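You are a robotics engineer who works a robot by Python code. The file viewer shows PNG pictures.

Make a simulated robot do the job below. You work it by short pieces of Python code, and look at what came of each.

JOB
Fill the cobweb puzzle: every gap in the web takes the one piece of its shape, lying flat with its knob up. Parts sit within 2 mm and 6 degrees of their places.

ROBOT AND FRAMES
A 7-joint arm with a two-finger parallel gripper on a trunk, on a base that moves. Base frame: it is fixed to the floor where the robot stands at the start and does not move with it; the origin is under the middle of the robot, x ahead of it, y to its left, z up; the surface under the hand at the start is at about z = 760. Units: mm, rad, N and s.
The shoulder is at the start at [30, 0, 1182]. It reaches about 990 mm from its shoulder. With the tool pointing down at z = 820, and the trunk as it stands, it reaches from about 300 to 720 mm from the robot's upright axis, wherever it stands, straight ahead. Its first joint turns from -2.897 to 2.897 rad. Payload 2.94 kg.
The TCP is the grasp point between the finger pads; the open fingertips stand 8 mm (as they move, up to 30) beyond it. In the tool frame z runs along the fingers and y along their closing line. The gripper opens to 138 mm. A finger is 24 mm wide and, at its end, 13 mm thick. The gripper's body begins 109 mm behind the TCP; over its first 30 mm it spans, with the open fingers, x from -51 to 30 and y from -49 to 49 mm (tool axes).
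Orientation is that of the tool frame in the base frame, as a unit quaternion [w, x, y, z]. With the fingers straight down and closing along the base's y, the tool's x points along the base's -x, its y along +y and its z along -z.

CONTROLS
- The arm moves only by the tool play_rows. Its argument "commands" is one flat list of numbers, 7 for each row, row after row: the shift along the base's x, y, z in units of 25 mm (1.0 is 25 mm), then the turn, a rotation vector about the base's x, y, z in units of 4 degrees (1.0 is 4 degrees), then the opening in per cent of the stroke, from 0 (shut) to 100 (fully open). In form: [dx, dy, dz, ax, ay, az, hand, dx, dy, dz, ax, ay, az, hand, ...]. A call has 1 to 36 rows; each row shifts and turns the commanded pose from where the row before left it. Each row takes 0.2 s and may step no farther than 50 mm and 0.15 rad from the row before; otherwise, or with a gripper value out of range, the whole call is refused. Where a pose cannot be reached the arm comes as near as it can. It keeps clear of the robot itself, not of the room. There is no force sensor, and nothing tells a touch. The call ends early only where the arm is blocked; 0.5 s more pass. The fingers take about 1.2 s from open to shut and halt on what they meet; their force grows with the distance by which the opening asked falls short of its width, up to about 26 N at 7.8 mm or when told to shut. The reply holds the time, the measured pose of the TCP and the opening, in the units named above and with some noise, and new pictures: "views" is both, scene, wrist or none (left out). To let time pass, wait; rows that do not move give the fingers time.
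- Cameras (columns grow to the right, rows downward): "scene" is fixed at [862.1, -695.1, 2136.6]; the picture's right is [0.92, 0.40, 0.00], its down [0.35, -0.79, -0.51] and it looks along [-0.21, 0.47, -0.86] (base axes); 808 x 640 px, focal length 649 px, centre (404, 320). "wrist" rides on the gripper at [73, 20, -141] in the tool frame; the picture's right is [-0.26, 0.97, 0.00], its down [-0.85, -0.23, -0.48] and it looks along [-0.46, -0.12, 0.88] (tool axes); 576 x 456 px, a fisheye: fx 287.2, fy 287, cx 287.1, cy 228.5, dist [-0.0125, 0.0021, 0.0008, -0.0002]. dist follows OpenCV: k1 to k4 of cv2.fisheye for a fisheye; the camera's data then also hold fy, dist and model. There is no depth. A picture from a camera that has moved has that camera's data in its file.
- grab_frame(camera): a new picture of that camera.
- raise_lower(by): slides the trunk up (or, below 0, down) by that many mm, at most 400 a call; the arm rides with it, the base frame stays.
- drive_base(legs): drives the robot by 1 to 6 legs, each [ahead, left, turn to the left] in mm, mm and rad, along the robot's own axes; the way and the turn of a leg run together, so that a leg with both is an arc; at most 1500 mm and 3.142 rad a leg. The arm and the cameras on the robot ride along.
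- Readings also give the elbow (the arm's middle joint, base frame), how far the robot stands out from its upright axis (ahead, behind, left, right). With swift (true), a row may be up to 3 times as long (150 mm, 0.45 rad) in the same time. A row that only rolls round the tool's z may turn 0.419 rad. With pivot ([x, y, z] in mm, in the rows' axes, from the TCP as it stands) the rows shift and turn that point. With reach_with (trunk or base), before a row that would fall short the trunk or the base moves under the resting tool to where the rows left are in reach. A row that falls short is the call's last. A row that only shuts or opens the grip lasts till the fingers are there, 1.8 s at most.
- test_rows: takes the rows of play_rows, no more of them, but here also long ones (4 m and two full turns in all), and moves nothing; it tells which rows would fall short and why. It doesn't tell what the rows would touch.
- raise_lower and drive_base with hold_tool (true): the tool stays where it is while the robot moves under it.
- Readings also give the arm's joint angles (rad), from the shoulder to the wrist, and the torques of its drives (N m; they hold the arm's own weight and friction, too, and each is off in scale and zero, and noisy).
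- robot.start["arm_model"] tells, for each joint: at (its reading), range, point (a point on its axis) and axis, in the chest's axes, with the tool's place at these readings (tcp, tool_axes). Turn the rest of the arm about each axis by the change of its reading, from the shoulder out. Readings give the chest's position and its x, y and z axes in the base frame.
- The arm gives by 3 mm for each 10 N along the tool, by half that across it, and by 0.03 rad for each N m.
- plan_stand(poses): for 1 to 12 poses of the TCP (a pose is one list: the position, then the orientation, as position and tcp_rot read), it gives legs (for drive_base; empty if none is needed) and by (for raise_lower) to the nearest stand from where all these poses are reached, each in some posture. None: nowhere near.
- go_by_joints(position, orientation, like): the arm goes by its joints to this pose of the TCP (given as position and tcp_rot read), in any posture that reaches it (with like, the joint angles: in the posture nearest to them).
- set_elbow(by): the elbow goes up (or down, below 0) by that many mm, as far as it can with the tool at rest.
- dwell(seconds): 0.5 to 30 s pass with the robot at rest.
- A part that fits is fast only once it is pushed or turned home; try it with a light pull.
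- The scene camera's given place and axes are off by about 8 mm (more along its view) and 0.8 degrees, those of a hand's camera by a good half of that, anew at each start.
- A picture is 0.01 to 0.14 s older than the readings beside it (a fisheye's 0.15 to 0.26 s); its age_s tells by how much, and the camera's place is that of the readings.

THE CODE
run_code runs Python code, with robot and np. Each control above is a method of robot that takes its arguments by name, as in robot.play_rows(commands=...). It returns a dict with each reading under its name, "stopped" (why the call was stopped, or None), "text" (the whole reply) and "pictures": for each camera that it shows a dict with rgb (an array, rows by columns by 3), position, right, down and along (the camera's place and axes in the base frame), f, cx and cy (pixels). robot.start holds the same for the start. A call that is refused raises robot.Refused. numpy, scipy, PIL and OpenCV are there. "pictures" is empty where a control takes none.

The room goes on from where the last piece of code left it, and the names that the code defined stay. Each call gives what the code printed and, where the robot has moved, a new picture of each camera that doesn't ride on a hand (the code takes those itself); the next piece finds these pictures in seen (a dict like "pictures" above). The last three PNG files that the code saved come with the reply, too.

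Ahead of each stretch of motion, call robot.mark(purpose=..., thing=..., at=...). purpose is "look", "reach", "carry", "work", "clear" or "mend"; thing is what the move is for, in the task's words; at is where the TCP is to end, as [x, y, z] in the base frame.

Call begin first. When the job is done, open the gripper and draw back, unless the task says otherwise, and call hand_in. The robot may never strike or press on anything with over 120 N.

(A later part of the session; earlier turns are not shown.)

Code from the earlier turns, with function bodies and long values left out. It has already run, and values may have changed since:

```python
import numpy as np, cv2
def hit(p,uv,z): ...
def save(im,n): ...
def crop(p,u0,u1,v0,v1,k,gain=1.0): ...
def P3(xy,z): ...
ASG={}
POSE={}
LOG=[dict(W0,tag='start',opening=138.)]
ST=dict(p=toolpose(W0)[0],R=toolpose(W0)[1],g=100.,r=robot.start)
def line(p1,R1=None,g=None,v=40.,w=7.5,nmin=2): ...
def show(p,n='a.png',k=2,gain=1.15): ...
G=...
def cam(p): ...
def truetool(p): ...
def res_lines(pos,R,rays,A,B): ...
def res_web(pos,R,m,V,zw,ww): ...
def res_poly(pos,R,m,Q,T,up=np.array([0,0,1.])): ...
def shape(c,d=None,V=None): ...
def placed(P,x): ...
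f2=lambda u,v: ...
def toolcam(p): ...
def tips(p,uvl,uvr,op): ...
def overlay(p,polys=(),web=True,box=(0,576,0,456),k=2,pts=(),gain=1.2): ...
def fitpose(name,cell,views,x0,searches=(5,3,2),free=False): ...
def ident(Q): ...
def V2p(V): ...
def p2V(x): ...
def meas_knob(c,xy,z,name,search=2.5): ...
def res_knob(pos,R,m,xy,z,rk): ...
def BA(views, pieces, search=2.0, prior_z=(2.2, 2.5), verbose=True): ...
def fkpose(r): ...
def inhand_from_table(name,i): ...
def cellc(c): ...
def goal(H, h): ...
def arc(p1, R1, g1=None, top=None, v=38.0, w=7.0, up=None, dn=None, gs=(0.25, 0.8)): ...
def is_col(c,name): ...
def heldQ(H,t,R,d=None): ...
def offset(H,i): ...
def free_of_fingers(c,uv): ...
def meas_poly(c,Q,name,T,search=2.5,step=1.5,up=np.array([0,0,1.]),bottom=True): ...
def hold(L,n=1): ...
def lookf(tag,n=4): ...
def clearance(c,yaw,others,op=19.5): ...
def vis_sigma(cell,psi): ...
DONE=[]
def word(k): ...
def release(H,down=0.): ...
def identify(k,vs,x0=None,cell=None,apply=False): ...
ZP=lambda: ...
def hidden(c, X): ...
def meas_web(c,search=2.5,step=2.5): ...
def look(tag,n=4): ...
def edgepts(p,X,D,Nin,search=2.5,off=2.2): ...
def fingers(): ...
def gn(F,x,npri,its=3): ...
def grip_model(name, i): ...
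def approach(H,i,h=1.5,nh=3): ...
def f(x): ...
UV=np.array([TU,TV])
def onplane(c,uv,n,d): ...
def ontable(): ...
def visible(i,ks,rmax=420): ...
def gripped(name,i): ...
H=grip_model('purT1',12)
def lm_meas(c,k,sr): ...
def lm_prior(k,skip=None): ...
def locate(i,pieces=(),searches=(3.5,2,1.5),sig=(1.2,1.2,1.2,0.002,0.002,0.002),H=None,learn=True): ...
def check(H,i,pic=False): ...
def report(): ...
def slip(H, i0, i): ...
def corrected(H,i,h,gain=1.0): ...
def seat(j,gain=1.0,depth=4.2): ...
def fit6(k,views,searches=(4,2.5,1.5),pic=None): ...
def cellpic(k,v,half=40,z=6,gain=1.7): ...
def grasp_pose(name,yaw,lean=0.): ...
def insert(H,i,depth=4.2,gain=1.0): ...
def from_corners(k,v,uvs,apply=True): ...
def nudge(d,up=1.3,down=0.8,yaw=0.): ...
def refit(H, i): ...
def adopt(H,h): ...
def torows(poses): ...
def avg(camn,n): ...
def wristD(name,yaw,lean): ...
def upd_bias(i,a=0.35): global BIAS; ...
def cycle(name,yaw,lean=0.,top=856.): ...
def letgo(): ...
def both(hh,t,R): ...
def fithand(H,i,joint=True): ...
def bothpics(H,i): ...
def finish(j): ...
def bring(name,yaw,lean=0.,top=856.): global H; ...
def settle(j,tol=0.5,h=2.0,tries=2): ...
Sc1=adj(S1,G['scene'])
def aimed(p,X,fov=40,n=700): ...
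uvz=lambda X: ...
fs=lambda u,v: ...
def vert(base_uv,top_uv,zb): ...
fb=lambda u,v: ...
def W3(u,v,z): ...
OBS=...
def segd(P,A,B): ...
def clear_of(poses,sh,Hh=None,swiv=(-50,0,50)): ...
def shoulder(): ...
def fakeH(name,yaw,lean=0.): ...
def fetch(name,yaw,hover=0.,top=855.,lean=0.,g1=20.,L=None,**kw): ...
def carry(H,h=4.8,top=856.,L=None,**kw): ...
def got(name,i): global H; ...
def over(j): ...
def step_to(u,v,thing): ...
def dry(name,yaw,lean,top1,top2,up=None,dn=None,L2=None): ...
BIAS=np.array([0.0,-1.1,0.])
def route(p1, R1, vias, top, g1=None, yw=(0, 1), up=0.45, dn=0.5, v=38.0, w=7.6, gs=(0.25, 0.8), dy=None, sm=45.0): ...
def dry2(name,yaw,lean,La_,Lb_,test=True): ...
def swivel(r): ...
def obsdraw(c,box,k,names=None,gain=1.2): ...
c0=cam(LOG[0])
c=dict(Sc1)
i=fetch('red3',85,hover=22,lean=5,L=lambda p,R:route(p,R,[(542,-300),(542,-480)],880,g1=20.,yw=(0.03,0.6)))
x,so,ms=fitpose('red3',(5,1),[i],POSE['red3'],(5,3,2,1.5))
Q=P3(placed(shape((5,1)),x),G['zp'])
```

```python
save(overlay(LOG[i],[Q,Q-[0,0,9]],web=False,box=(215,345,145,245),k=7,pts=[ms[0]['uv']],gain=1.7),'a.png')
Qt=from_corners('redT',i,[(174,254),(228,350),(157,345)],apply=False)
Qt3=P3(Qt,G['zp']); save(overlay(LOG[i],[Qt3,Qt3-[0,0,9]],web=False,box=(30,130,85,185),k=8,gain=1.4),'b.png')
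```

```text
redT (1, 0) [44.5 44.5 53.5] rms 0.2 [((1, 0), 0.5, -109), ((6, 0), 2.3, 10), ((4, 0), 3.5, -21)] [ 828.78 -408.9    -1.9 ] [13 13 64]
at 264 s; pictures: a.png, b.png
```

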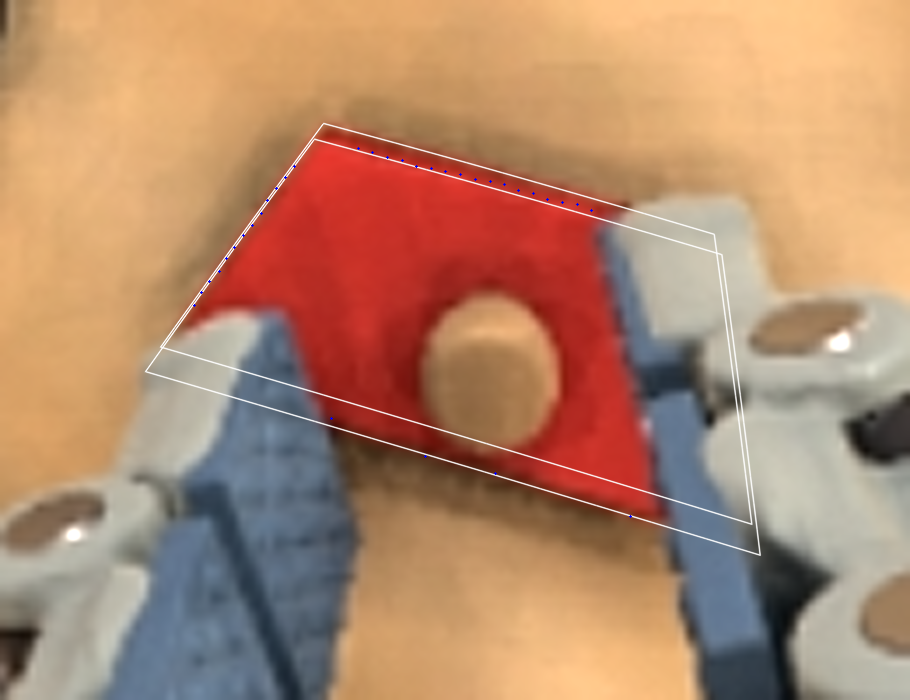

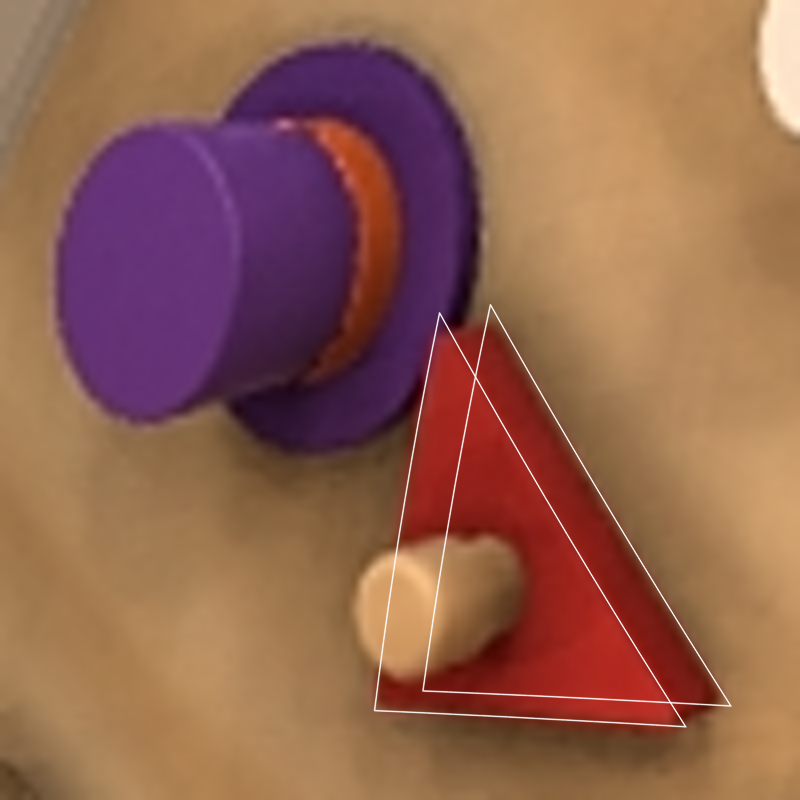

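```python
def knobs(xy):
    a=np.linspace(0,2*np.pi,24,endpoint=False); C=np.c_[np.cos(a),np.sin(a)]*6.4+xy[:2]; return [P3(C,G['zp']),P3(C,G['zp']+16)]
save(overlay(LOG[i],[Q]+knobs(x),web=False,box=(215,345,145,245),k=7,gain=1.7),'a.png')
xt,so,ms_=fitpose('redT',(1,0),[i],ident(Qt)[0][2],(3,2,1.5)); print(xt,UV@xt[:2])
Qt3=P3(placed(shape((1,0)),xt),G['zp']); save(overlay(LOG[i],[Qt3]+knobs(xt),web=False,box=(30,130,85,185),k=8,gain=1.4),'b.png')
c=dict(Sc1); c['rgb']=seen['scene']['rgb']; c.pop('tag',None)
Qy=P3(placed(shape((0,0)),POSE['yelT']),G['zp'])
save(overlay(c,[Qt3,Qy]+knobs(xt)+knobs(POSE['yelT']),web=False,box=(310,480,530,605),k=8),'c.png')
```

```text
[ 828.63395061 -408.5150043    -1.90944836] [ 599.82909036 -702.65481938]
at 264 s; pictures: a.png, b.png, c.png
```

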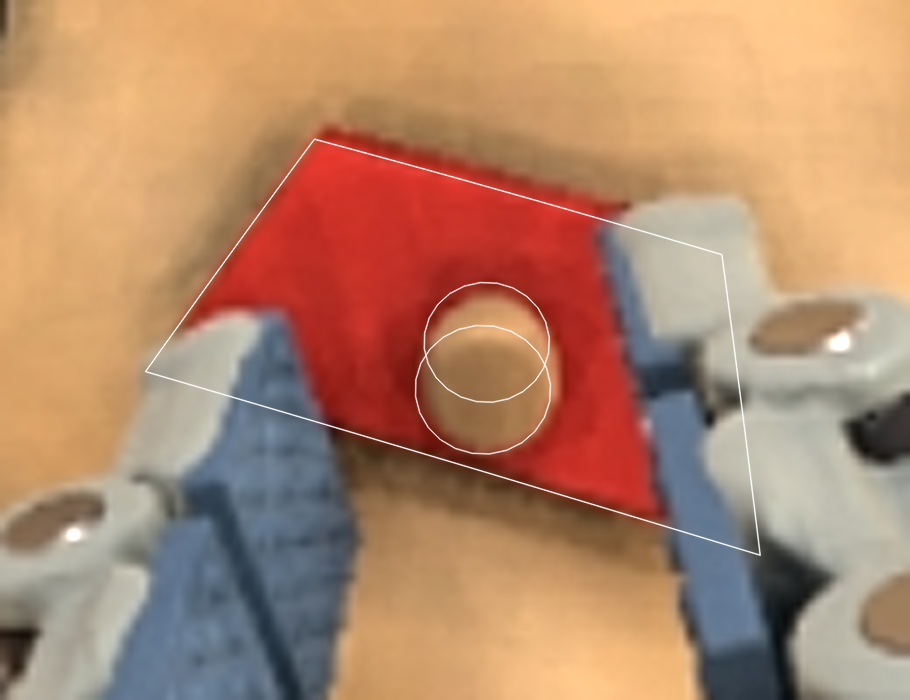

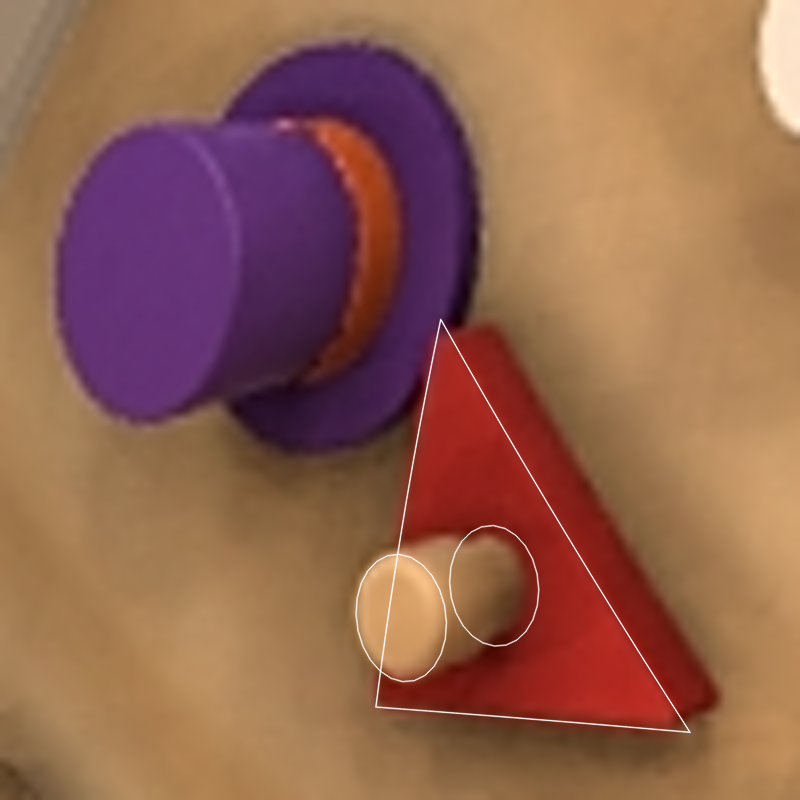

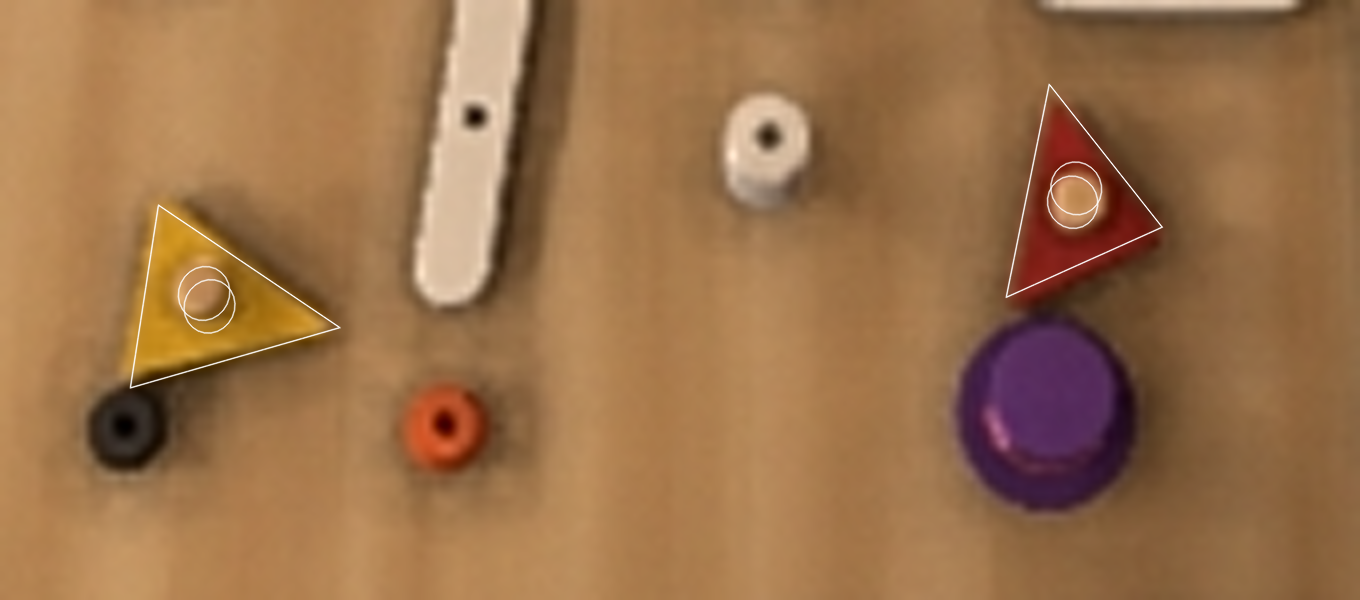

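```python
POSE['red3']=x; POSE['redT']=xt; ASG['redT']=(1,0); ih=i; upd_bias(ih,0.7); print(BIAS)
i=fetch('red3',85,lean=5,L=lambda p,R:line(p,R,v=16.))
print(swivel(ST['r'])); got('red3',i); save(H['pic'],'a.png')
```

```text
[ 0.34914527 -2.6619575  -0.16775674]
[(20, 'fig R hand', 'arm50', 1), (49, 'peg', 'hand', 1), (62, 'figure', 'arm-50', 1), (66, 'fig R arm', 'arm50', 1), (68, 'fig L hand', 'arm-50', 1), (88, 'legs', 'hand', 1)]
rows 6 clock 265.9 pos [692.8, -319.3, 802.7] open 13.3 q [0.342, 1.037, 0.466, 1.634, -0.81, 0.709, -0.878] stopped None
80 grip red3 tool [ 692.39 -319.51  803.19] -cmd [-0.07 -3.76  0.37] rot-cmd [-0.37  0.54 -0.21] read-cmd [ 0.3 -3.5 -0.1] open 13.3
23.02730896476816
view 80 web pts 0 mad None lm pts 0 mad None dv [0. 0. 0.] [0. 0. 0.] true-cmd [-0.07 -3.76  0.37] [-0.37  0.54 -0.21]
in hand [-1.79  0.42 31.15] moved [-0.55 -0.85] 0.19 mad 0.24 [24  6  0 20]
at 266 s; pictures: scene, b.png, a.png
```

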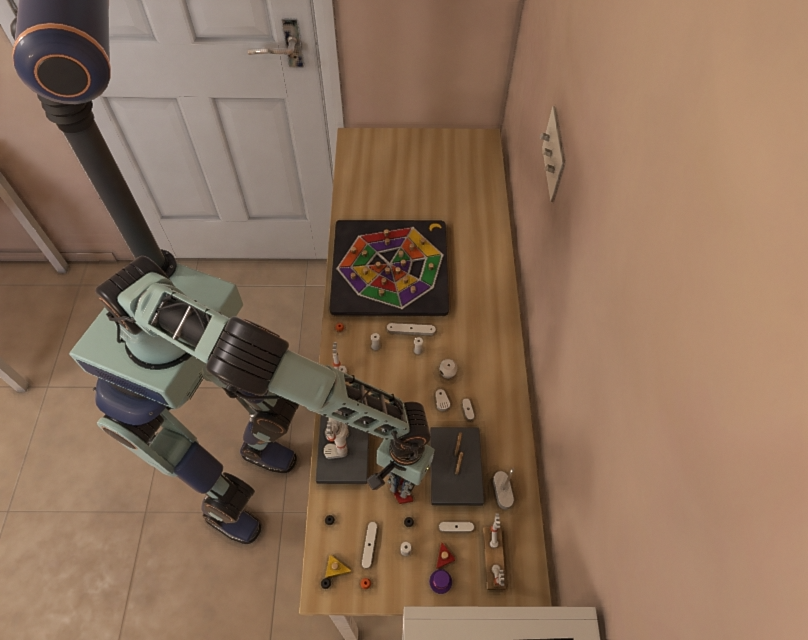

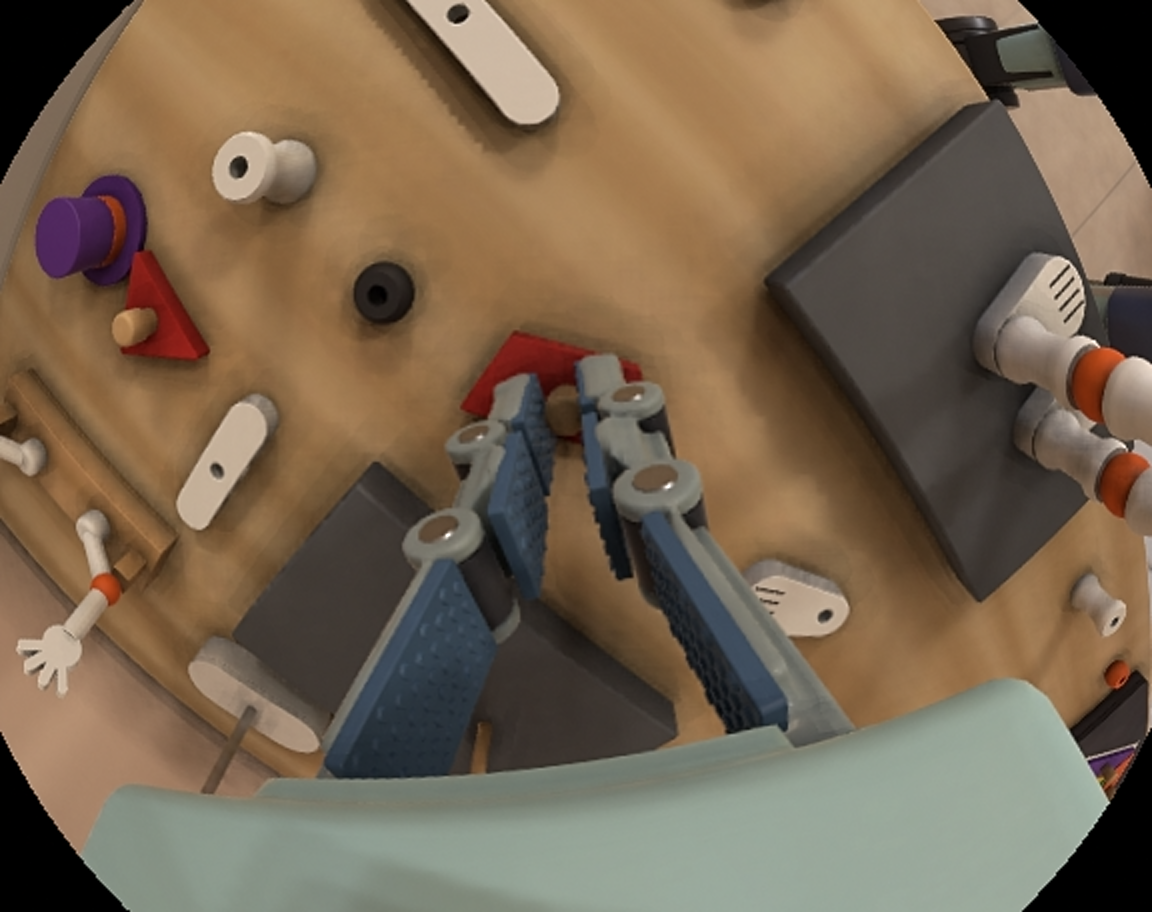

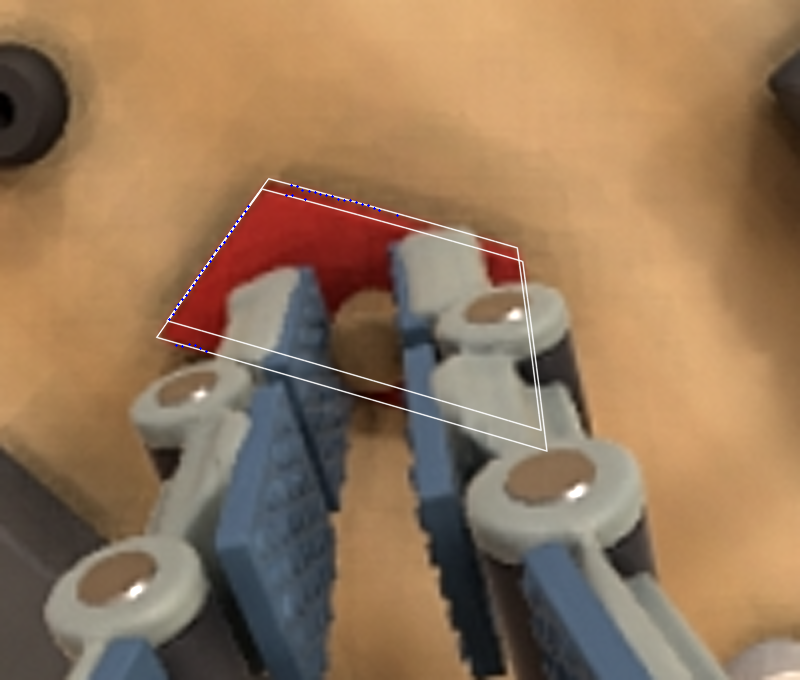

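```python
Qh=heldQ(H,*truetool(LOG[i])); 
A=overlay(LOG[i],[Qh,Qh-[0,0,9]],web=False,box=(222,332,155,235),k=10,gain=2.0); B=crop(LOG[i],222,332,155,235,10,2.0)
save(np.vstack([A,B]),'a.png')
```

```text
at 266 s; pictures: a.png
```

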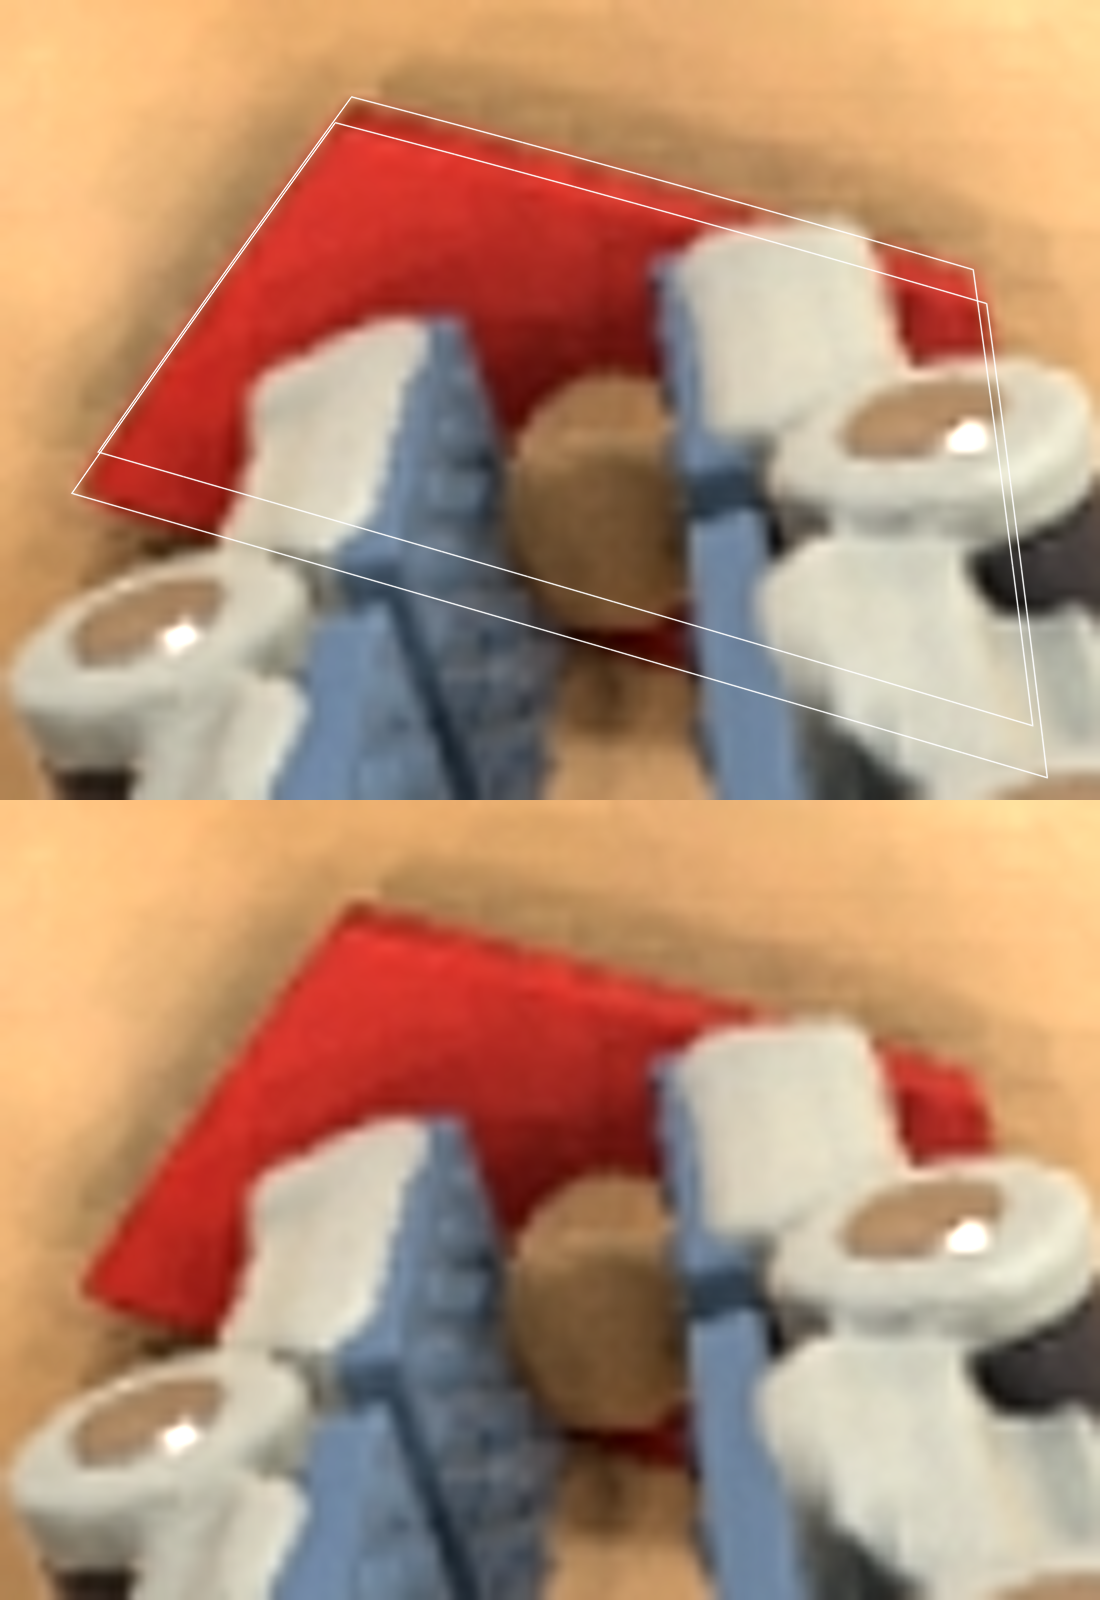

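```python
BIAS=np.array([-0.3,-2.6,0.])
j=over(carry(H,L=lambda p,R:route(p,R,[(542,-480),(535,-300)],888,yw=(0.45,0.97),up=0.4)))
```

```text
[(23, 'fig R hand', 'arm50', 0), (31, 'bone', 'piece', 14), (50, 'peg', 'hand', 0), (57, 'figure', 'hand', 8), (60, 'skull', 'piece', 13), (61, 'fig R arm', 'hand', 4)]
rows 29 clock 271.8 pos [499.5, 231.1, 823.1] open 13.3 q [-0.771, 1.25, 0.452, 1.018, -0.457, 1.052, 0.485] stopped None
81 over red3 tool [499.66 232.33 823.  ] -cmd [-0.48 -2.52 -1.22] rot-cmd [0.25 0.1  0.  ] read-cmd [-0.6 -3.7 -1.1] open 13.3
view 81 web pts 164 mad 0.1 lm pts 1471 mad 0.21 dv [-0.09 -1.02  0.49] [-0.05  0.06  0.02] true-cmd [-0.56 -3.54 -0.74] [0.2  0.16 0.02]
hand: shift [-0.02  0.   -0.  ] turn [ 0.01 -0.01 -0.03] mad now 0.2 [0 6]
underside off gap [-0.39 -0.79  4.07] turn [ 0.21  0.14 -0.01] worst edge 0.86
at 272 s; pictures: scene, a.png, c.png
```

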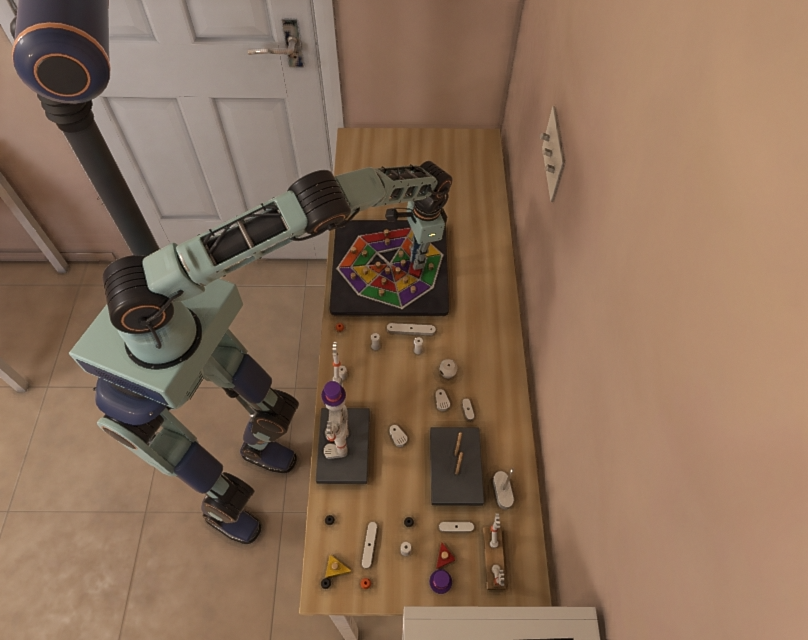

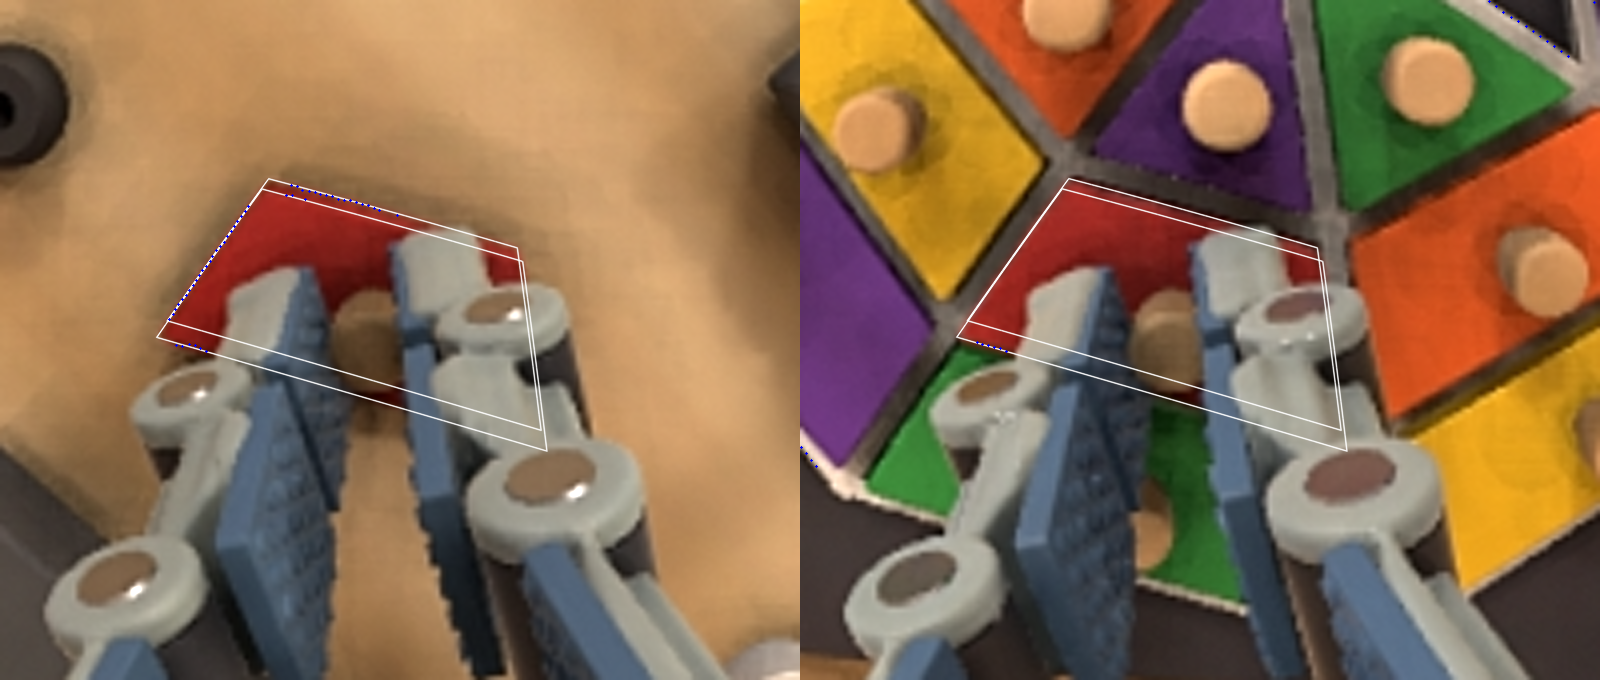

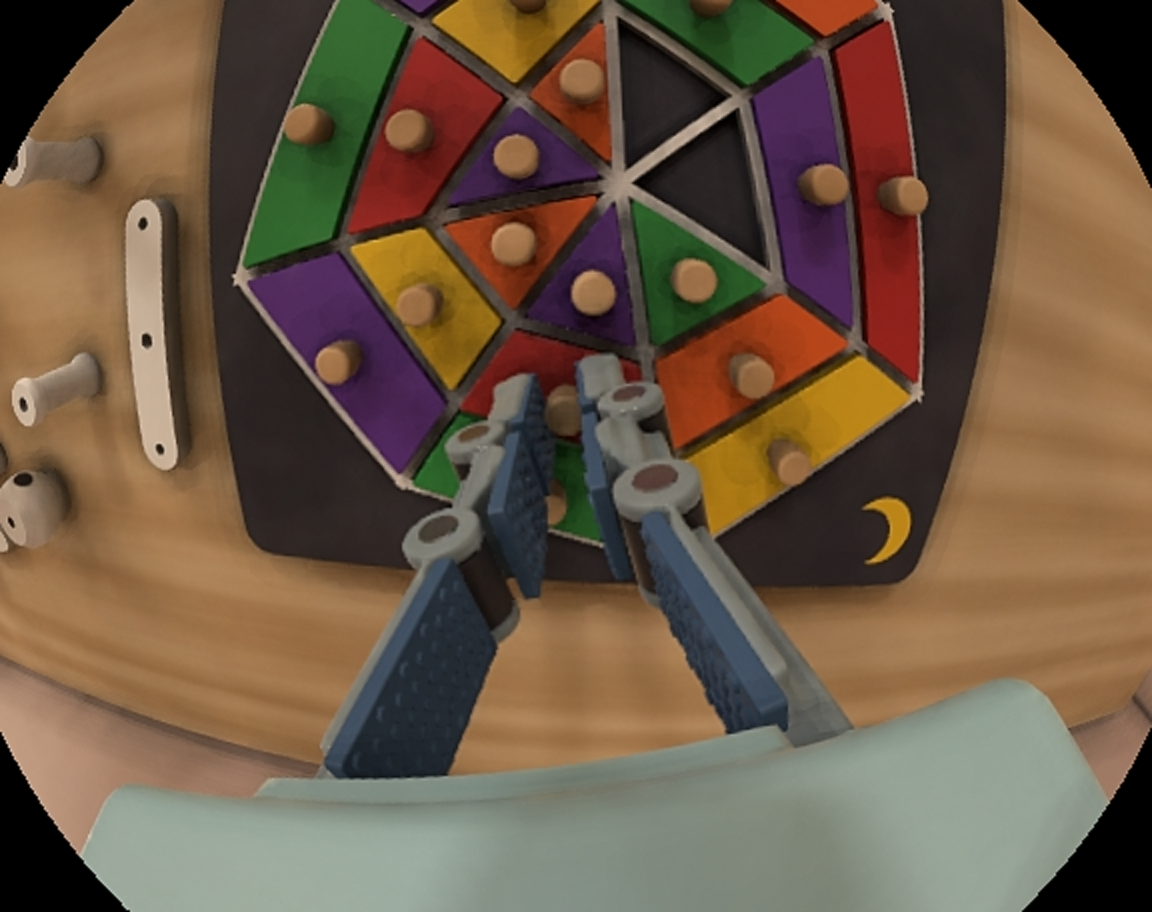

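```python
j=finish(j)
```

```text
underside off gap [-0.39 -0.79  4.07] turn [ 0.21  0.14 -0.01] worst edge 0.86
rows 5 clock 272.9 pos [501.1, 232.9, 823.0] open 13.3 q [-0.771, 1.253, 0.452, 1.012, -0.459, 1.054, 0.483] stopped None
82 low red3 tool [500.54 232.31 822.59] -cmd [ 0.16 -3.34  0.43] rot-cmd [0.26 0.14 0.02] read-cmd [ 0.7 -2.7  0.8] open 13.3
view 82 web pts 167 mad 0.11 lm pts 1460 mad 0.21 dv [-0.26 -0.53 -0.31] [ 0.03  0.1  -0.01] true-cmd [-0.1  -3.87  0.12] [0.29 0.24 0.01]
hand: shift [-0.02 -0.    0.  ] turn [ 0.01 -0.01  0.01] mad now 0.14 [0 6]
underside off gap [ 0.31 -0.35  2.86] turn [0.19 0.15 0.02] worst edge 0.29
rows 6 clock 274.2 pos [499.5, 233.2, 814.2] open 13.3 q [-0.768, 1.269, 0.468, 1.004, -0.48, 1.054, 0.499] stopped None
83 in red3 tool [499.65 233.92 814.45] -cmd [-0.49 -1.99 -0.66] rot-cmd [ 0.42  0.19 -0.53] read-cmd [-0.6 -2.7 -0.9] open 13.3
view 83 web pts 152 mad 0.1 lm pts 1426 mad 0.2 dv [ 0.52 -1.8   1.13] [0.01 0.11 0.45] true-cmd [ 0.04 -3.79  0.47] [ 0.43  0.3  -0.08]
hand: shift [ 0.   -0.01  0.01] turn [ 0.   -0.02  0.07] mad now 0.31 [0 7]
underside off gap [ 0.25  0.03 -3.84] turn [ 0.23  0.13 -0.02] worst edge 0.26
[-0.48, -17.97, 3.28, -7.55, 0.25, 0.18, 0.02] [-0.35, -18.03, 3.34, -8.12, 0.29, 0.26, 0.0]
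at 274 s; pictures: scene, a.png
```

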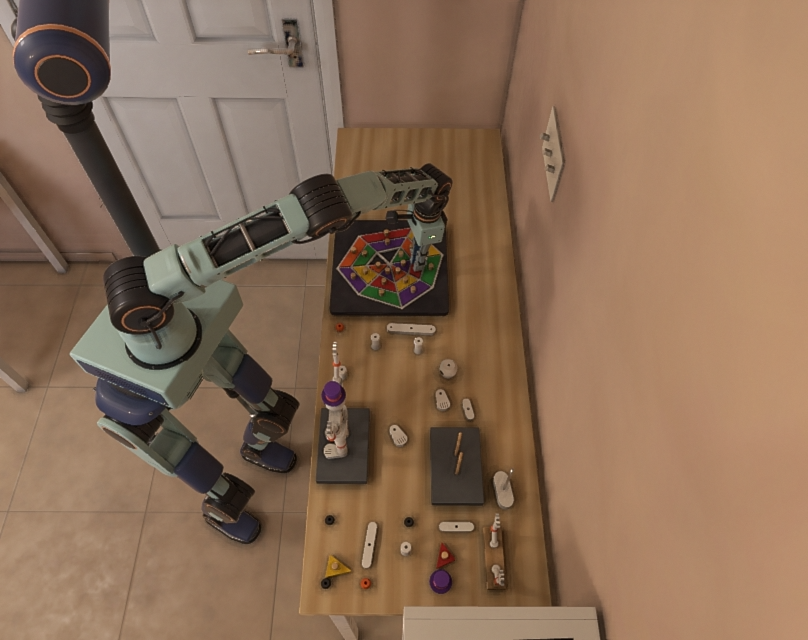

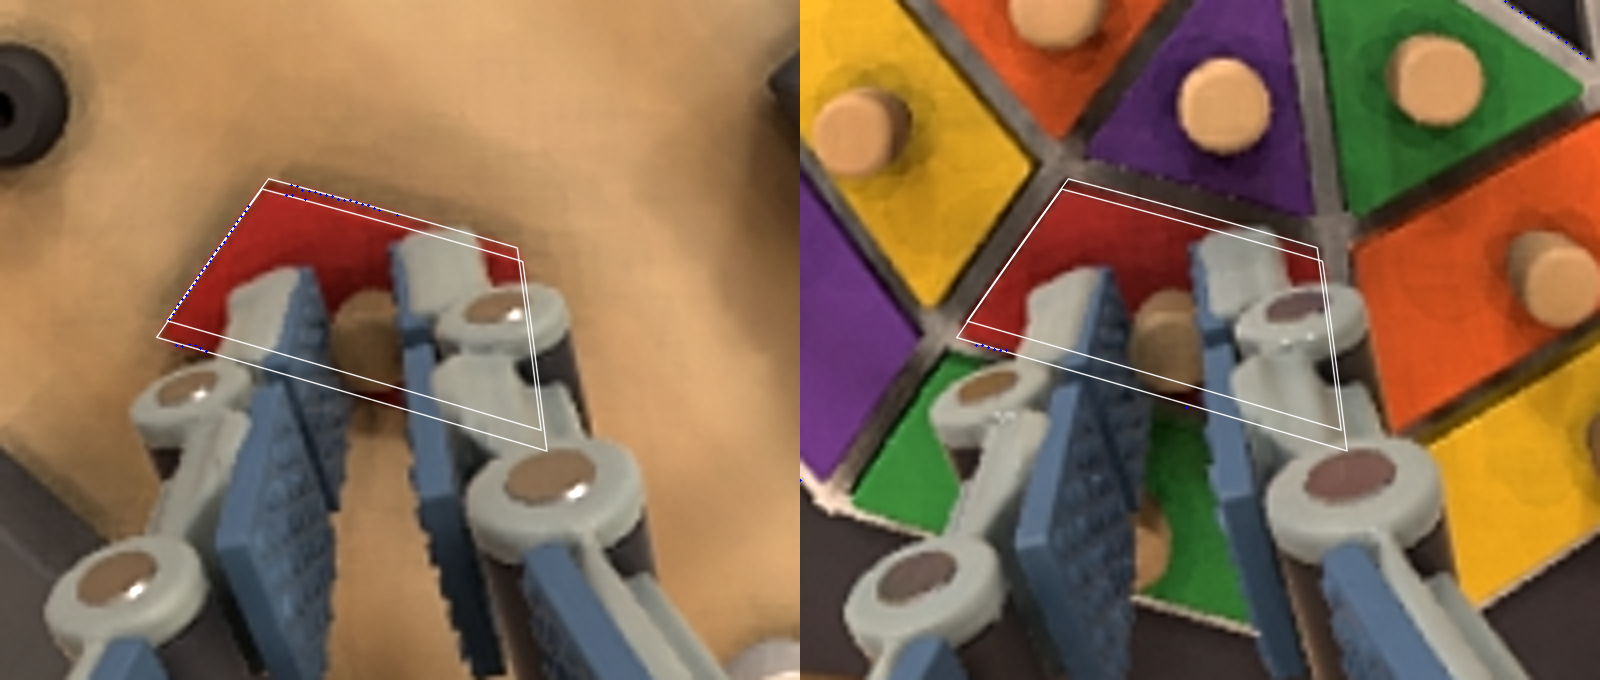

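```python
others=[ASG[k] for k in DONE]+[(5,1)]
print('redT (1,0): psi, pick, clear first / last, vis')
for psi in range(60,166,10): print(psi,round(psi+np.degrees(POSE['redT'][2])),round(clearance((1,0),psi,others),1),round(clearance((1,0),psi,others+[(0,0)]),1),round(vis_sigma((1,0),psi)[0],2))
print('yelT (0,0)')
for psi in range(-70,21,10): print(psi,round(psi+np.degrees(POSE['yelT'][2])),round(clearance((0,0),psi,others),1),round(clearance((0,0),psi,others+[(1,0)]),1),round(vis_sigma((0,0),psi)[0],2))
c79=cam(LOG[79]); cs=dict(Sc1)
def tri(obs):
    A=np.zeros((3,3)); b=np.zeros(3)
    for c,u in obs:
        X=hit(c,np.array([u],float),700.)[0]; d=X-c['position']; d/=np.linalg.norm(d); M=np.eye(3)-np.outer(d,d); A+=M; b+=M@c['position']
    return np.linalg.solve(A,b)
X=tri([(c79,(30+145/8-.44,85+272/8-.44)),(cs,(310+1052/8-.44,530+392/8-.44))]); print('hat top',X,UV@X[:2])
X=hit(c79,np.array([(30+345/8-.44,85+248/8-.44)]),766.)[0]; print('brim',UV@X[:2])
for z in (790,795,800): print(z,UV@hit(c79,np.array([(30+145/8-.44,85+272/8-.44)]),z)[0][:2])
x80,so,_=fitpose('redT',(1,0),[80],POSE['redT'],(3,2,1.5)); print(POSE['redT'],x80)
```

```text
redT (1,0): psi, pick, clear first / last, vis
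60 -49 -5.6 -5.6 0.35
70 -39 -2.1 -2.1 0.37
80 -29 1.0 1.0 0.38
90 -19 3.4 3.4 0.36
100 -9 5.2 5.2 0.23
110 1 4.4 4.4 0.19
120 11 3.0 3.0 0.15
130 21 4.2 4.2 0.18
140 31 5.0 5.0 0.17
150 41 3.1 3.1 0.26
160 51 0.5 0.5 0.4
yelT (0,0)
-70 -118 2.7 2.7 0.23
-60 -108 1.1 1.1 0.17
-50 -98 0.5 0.5 0.15
-40 -88 3.0 3.0 0.16
-30 -78 6.8 6.8 0.15
-20 -68 7.1 6.5 0.16
-10 -58 3.3 3.3 0.46
0 -48 0.7 0.7 0.46
10 -38 1.2 1.2 0.43
20 -28 2.8 2.8 0.4
hat top [ 841.28624971 -456.49243695  792.12591907] [ 592.49739249 -751.72783562]
brim [ 588.85817479 -746.3114885 ]
790 [ 594.27405966 -753.36690715]
795 [ 590.69783713 -749.23817535]
800 [ 587.1216146  -745.10944355]
[ 828.63395061 -408.5150043    -1.90944836] [ 827.88793387 -409.9887664    -1.90556221]
at 274 s; pictures: none, as the robot has not moved
```

```python
POSE['redT']=(POSE['redT']+x80)/2
OBS[:]=[o for o in OBS if o[0]!='hat']+[('hat',W3(591,-749,765),W3(591,-749,780),15)]
print(wristD('redT',-5,0),wristD('redT',-5,-3))
for uu in (548,556):
    La,Lb=dry2('redT',-5,0,lambda p,R:route(p,R,[(uu,-300),(uu,-620)],880,yw=(0.03,0.4)),lambda p,R:route(p,R,[(uu,-620),(uu-5,-330)],888,yw=(0.52,0.99),up=0.4),test=(uu==556))
```

```text
(673, [599.0, -703.0]) (658, [585.0, -696.0])
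[(5, 'hat', 'hand', 29), (36, 'bone', 'hand', 10), (46, 'fig R hand', 'arm-50', 29), (49, 'arm1', 'hand', 29), (50, 'peg', 'hand', 20), (58, 'figure', 'hand', 18)]
[(3, 'hat', 'piece', 0), (34, 'bone', 'piece', 20), (49, 'fig R hand', 'arm-50', 0), (51, 'arm1', 'hand', 0), (51, 'peg', 'piece', 11), (56, 'figure', 'hand', 10)]
30 37 35 place yaw 104.3
[(5, 'hat', 'hand', 29), (35, 'bone', 'hand', 10), (43, 'peg', 'hand', 20), (46, 'fig R hand', 'arm-50', 29), (49, 'arm1', 'hand', 29), (61, 'skull', 'hand', 12)]
[(3, 'hat', 'piece', 0), (33, 'bone', 'piece', 20), (44, 'peg', 'piece', 11), (49, 'fig R hand', 'arm-50', 0), (51, 'arm1', 'hand', 0), (62, 'cabinet', 'hand', 3)]
30 37 35 place yaw 104.3
every row is in reach
at 274 s; pictures: scene
```

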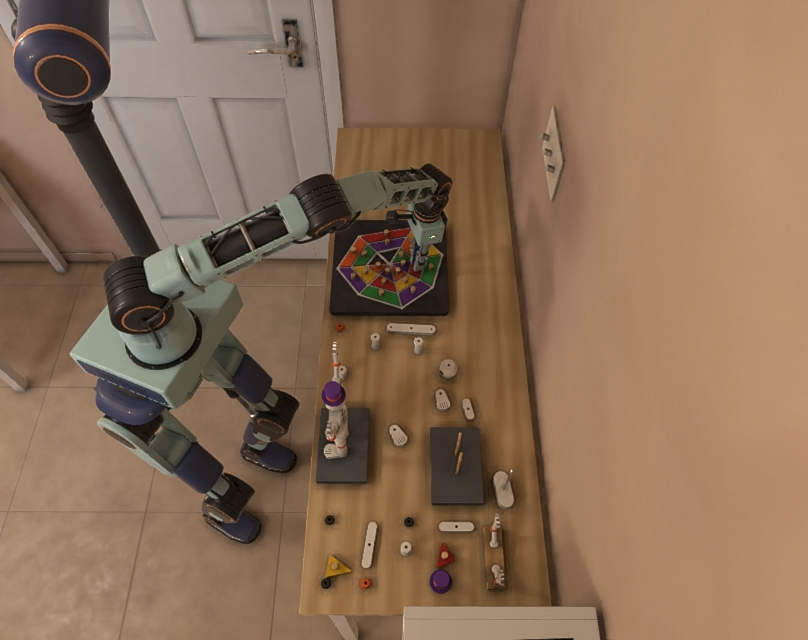

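```python
letgo(); BIAS=np.array([0.3,-3.3,0.])
i=fetch('redT',-5,hover=25,L=lambda p,R:route(p,R,[(550,-300),(550,-620)],884,g1=14.,yw=(0.03,0.4),v=40.))
print(swivel(ST['r']))
Q=identify('redT',[i]); x,so,ms=fitpose('redT',(1,0),[i],POSE['redT'],(4,3,2,1.5)); print(POSE['redT'],x,np.std(so.fun),np.bincount(ms[0]['k']))
Q=P3(placed(shape((1,0)),x),G['zp']); show(LOG[i],'a.png'); save(overlay(LOG[i],[Q]+knobs(x),web=False,box=(175,345,135,255),k=6,pts=[ms[0]['uv']],gain=1.7),'b.png')
```

```text
underside off gap [ 0.25  0.03 -3.84] turn [ 0.23  0.13 -0.02] worst edge 0.26
rows 1 clock 274.8 pos [499.5, 233.1, 814.2] open 19.4 q [-0.768, 1.269, 0.468, 1.004, -0.48, 1.052, 0.499] stopped None
[(18, 'hat', 'hand', 27), (39, 'bone', 'hand', 10), (49, 'peg', 'hand', 18), (59, 'figure', 'hand', 18), (61, 'arm1', 'hand', 27), (63, 'fig R hand', 'arm-50', 27)]
rows 30 clock 280.9 pos [827.1, -408.6, 826.8] open 19.4 q [0.311, 1.278, 0.305, 0.881, -0.34, 1.026, 0.07] stopped None
84 hover redT tool [ 827.01 -407.96  827.39] -cmd [-0.5  -1.5   0.57] rot-cmd [ 0.15  0.2  -0.14] read-cmd [-0.4 -2.1 -0. ] open 19.4
15.352271266500363
redT (1, 0) [24.8 64.3 53.8] rms 0.28 [((2, 0), 9.1, -79), ((5, 0), 9.5, -85), ((4, 0), 9.7, -41)] [ 824.   -405.38   -1.37] [ 6  5 26]
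[ 828.26094224 -409.25188535   -1.90750529] [ 828.23590714 -408.28644769   -1.89745879] 0.19386686250505478 [14  1 28]
at 281 s; pictures: scene, a.png, b.png
```

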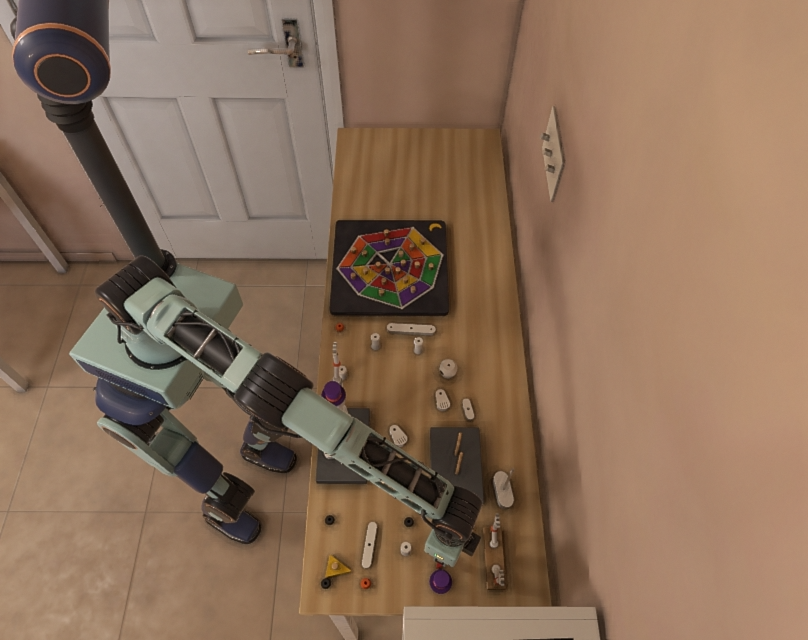

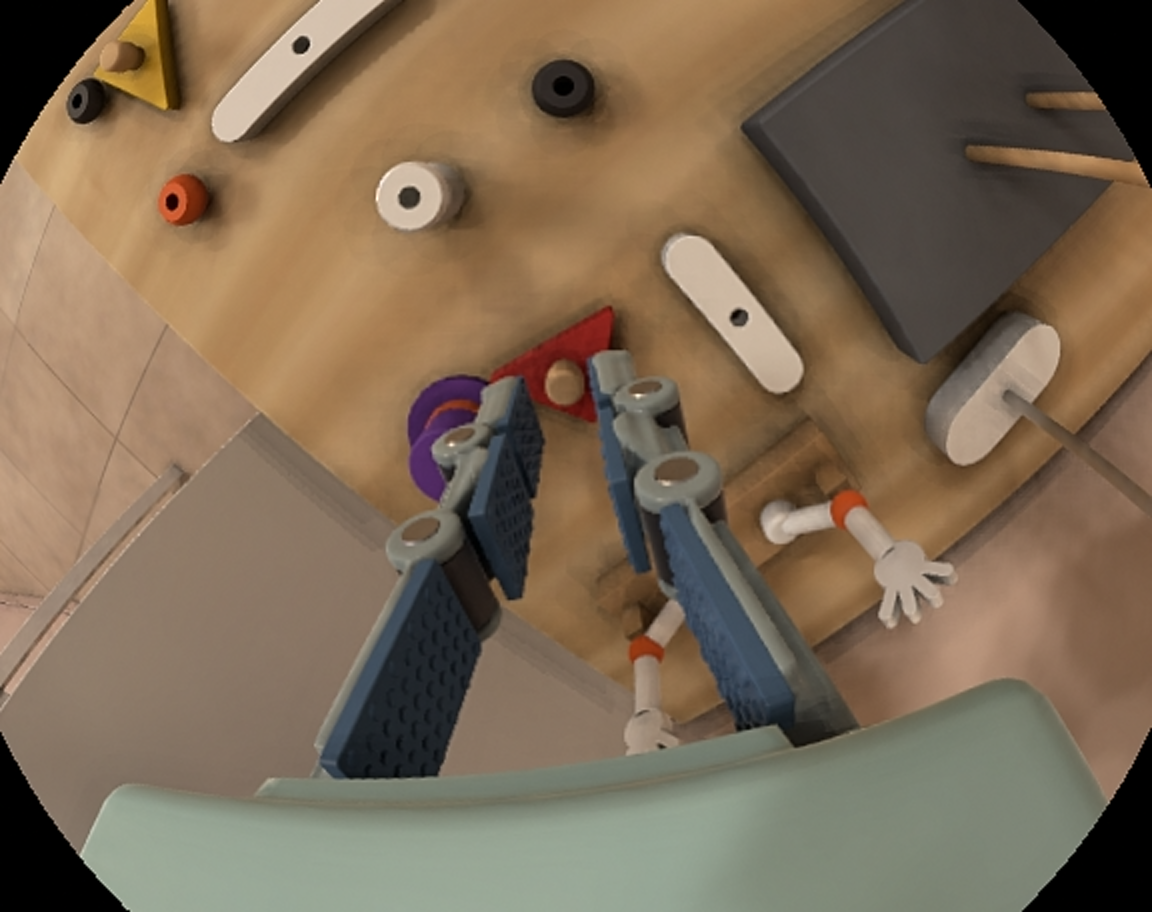

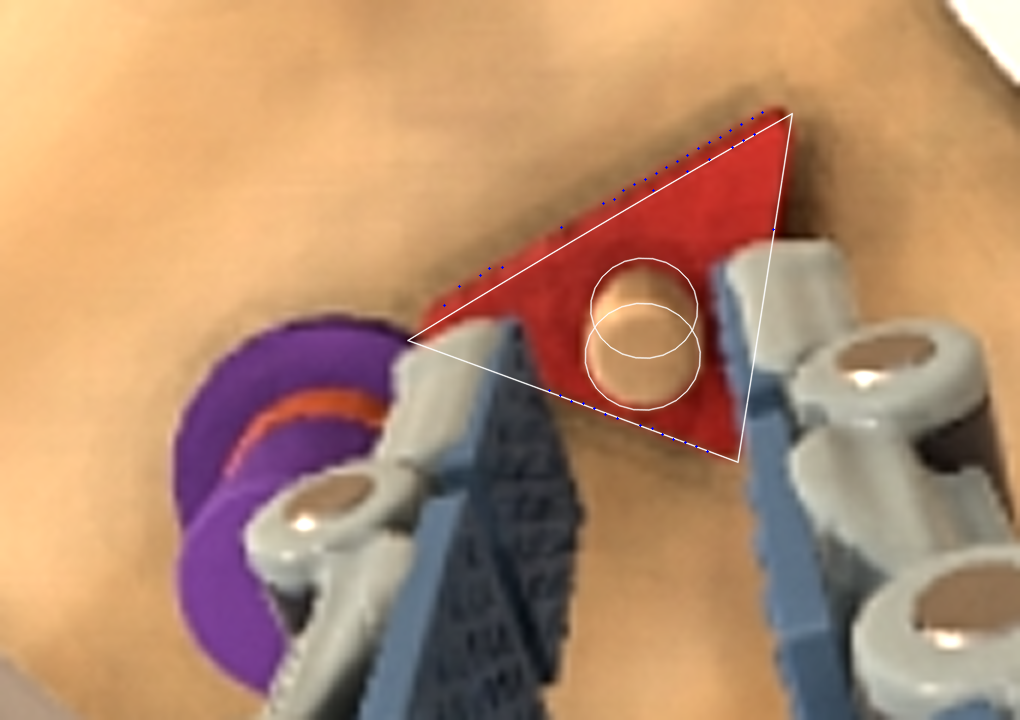

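```python
def circ(xy,r,z):
    a=np.linspace(0,2*np.pi,32,endpoint=False); return P3(np.c_[np.cos(a),np.sin(a)]*r+xy[:2],z)
hc=W3(591,-749,0)
A=overlay(LOG[i],[circ(hc,22,765),circ(hc,14,793),circ(hc,14,766)],web=False,box=(190,290,170,270),k=6,gain=1.7)
B=overlay(LOG[79],[circ(hc,22,765),circ(hc,14,793),circ(hc,14,766)],web=False,box=(25,125,70,170),k=6,gain=1.5)
save(np.hstack([A,B]),'a.png')
xy_,so,ms_=fitpose('yelT',(0,0),[i],POSE['yelT'],(5,3,2,1.5)); print(POSE['yelT'],xy_,UV@xy_[:2],np.bincount(ms_[0]['k']))
Qy=P3(placed(shape((0,0)),xy_),G['zp']); save(overlay(LOG[i],[Qy]+knobs(xy_),web=False,box=(20,120,0,75),k=10,gain=1.3),'b.png')
```

```text
[ 638.66594785 -518.44939967   -0.83860819] [ 639.87803716 -514.06481408   -0.8754324 ] [ 384.72857739 -725.04514153] [ 9 43]
at 281 s; pictures: a.png, b.png
```

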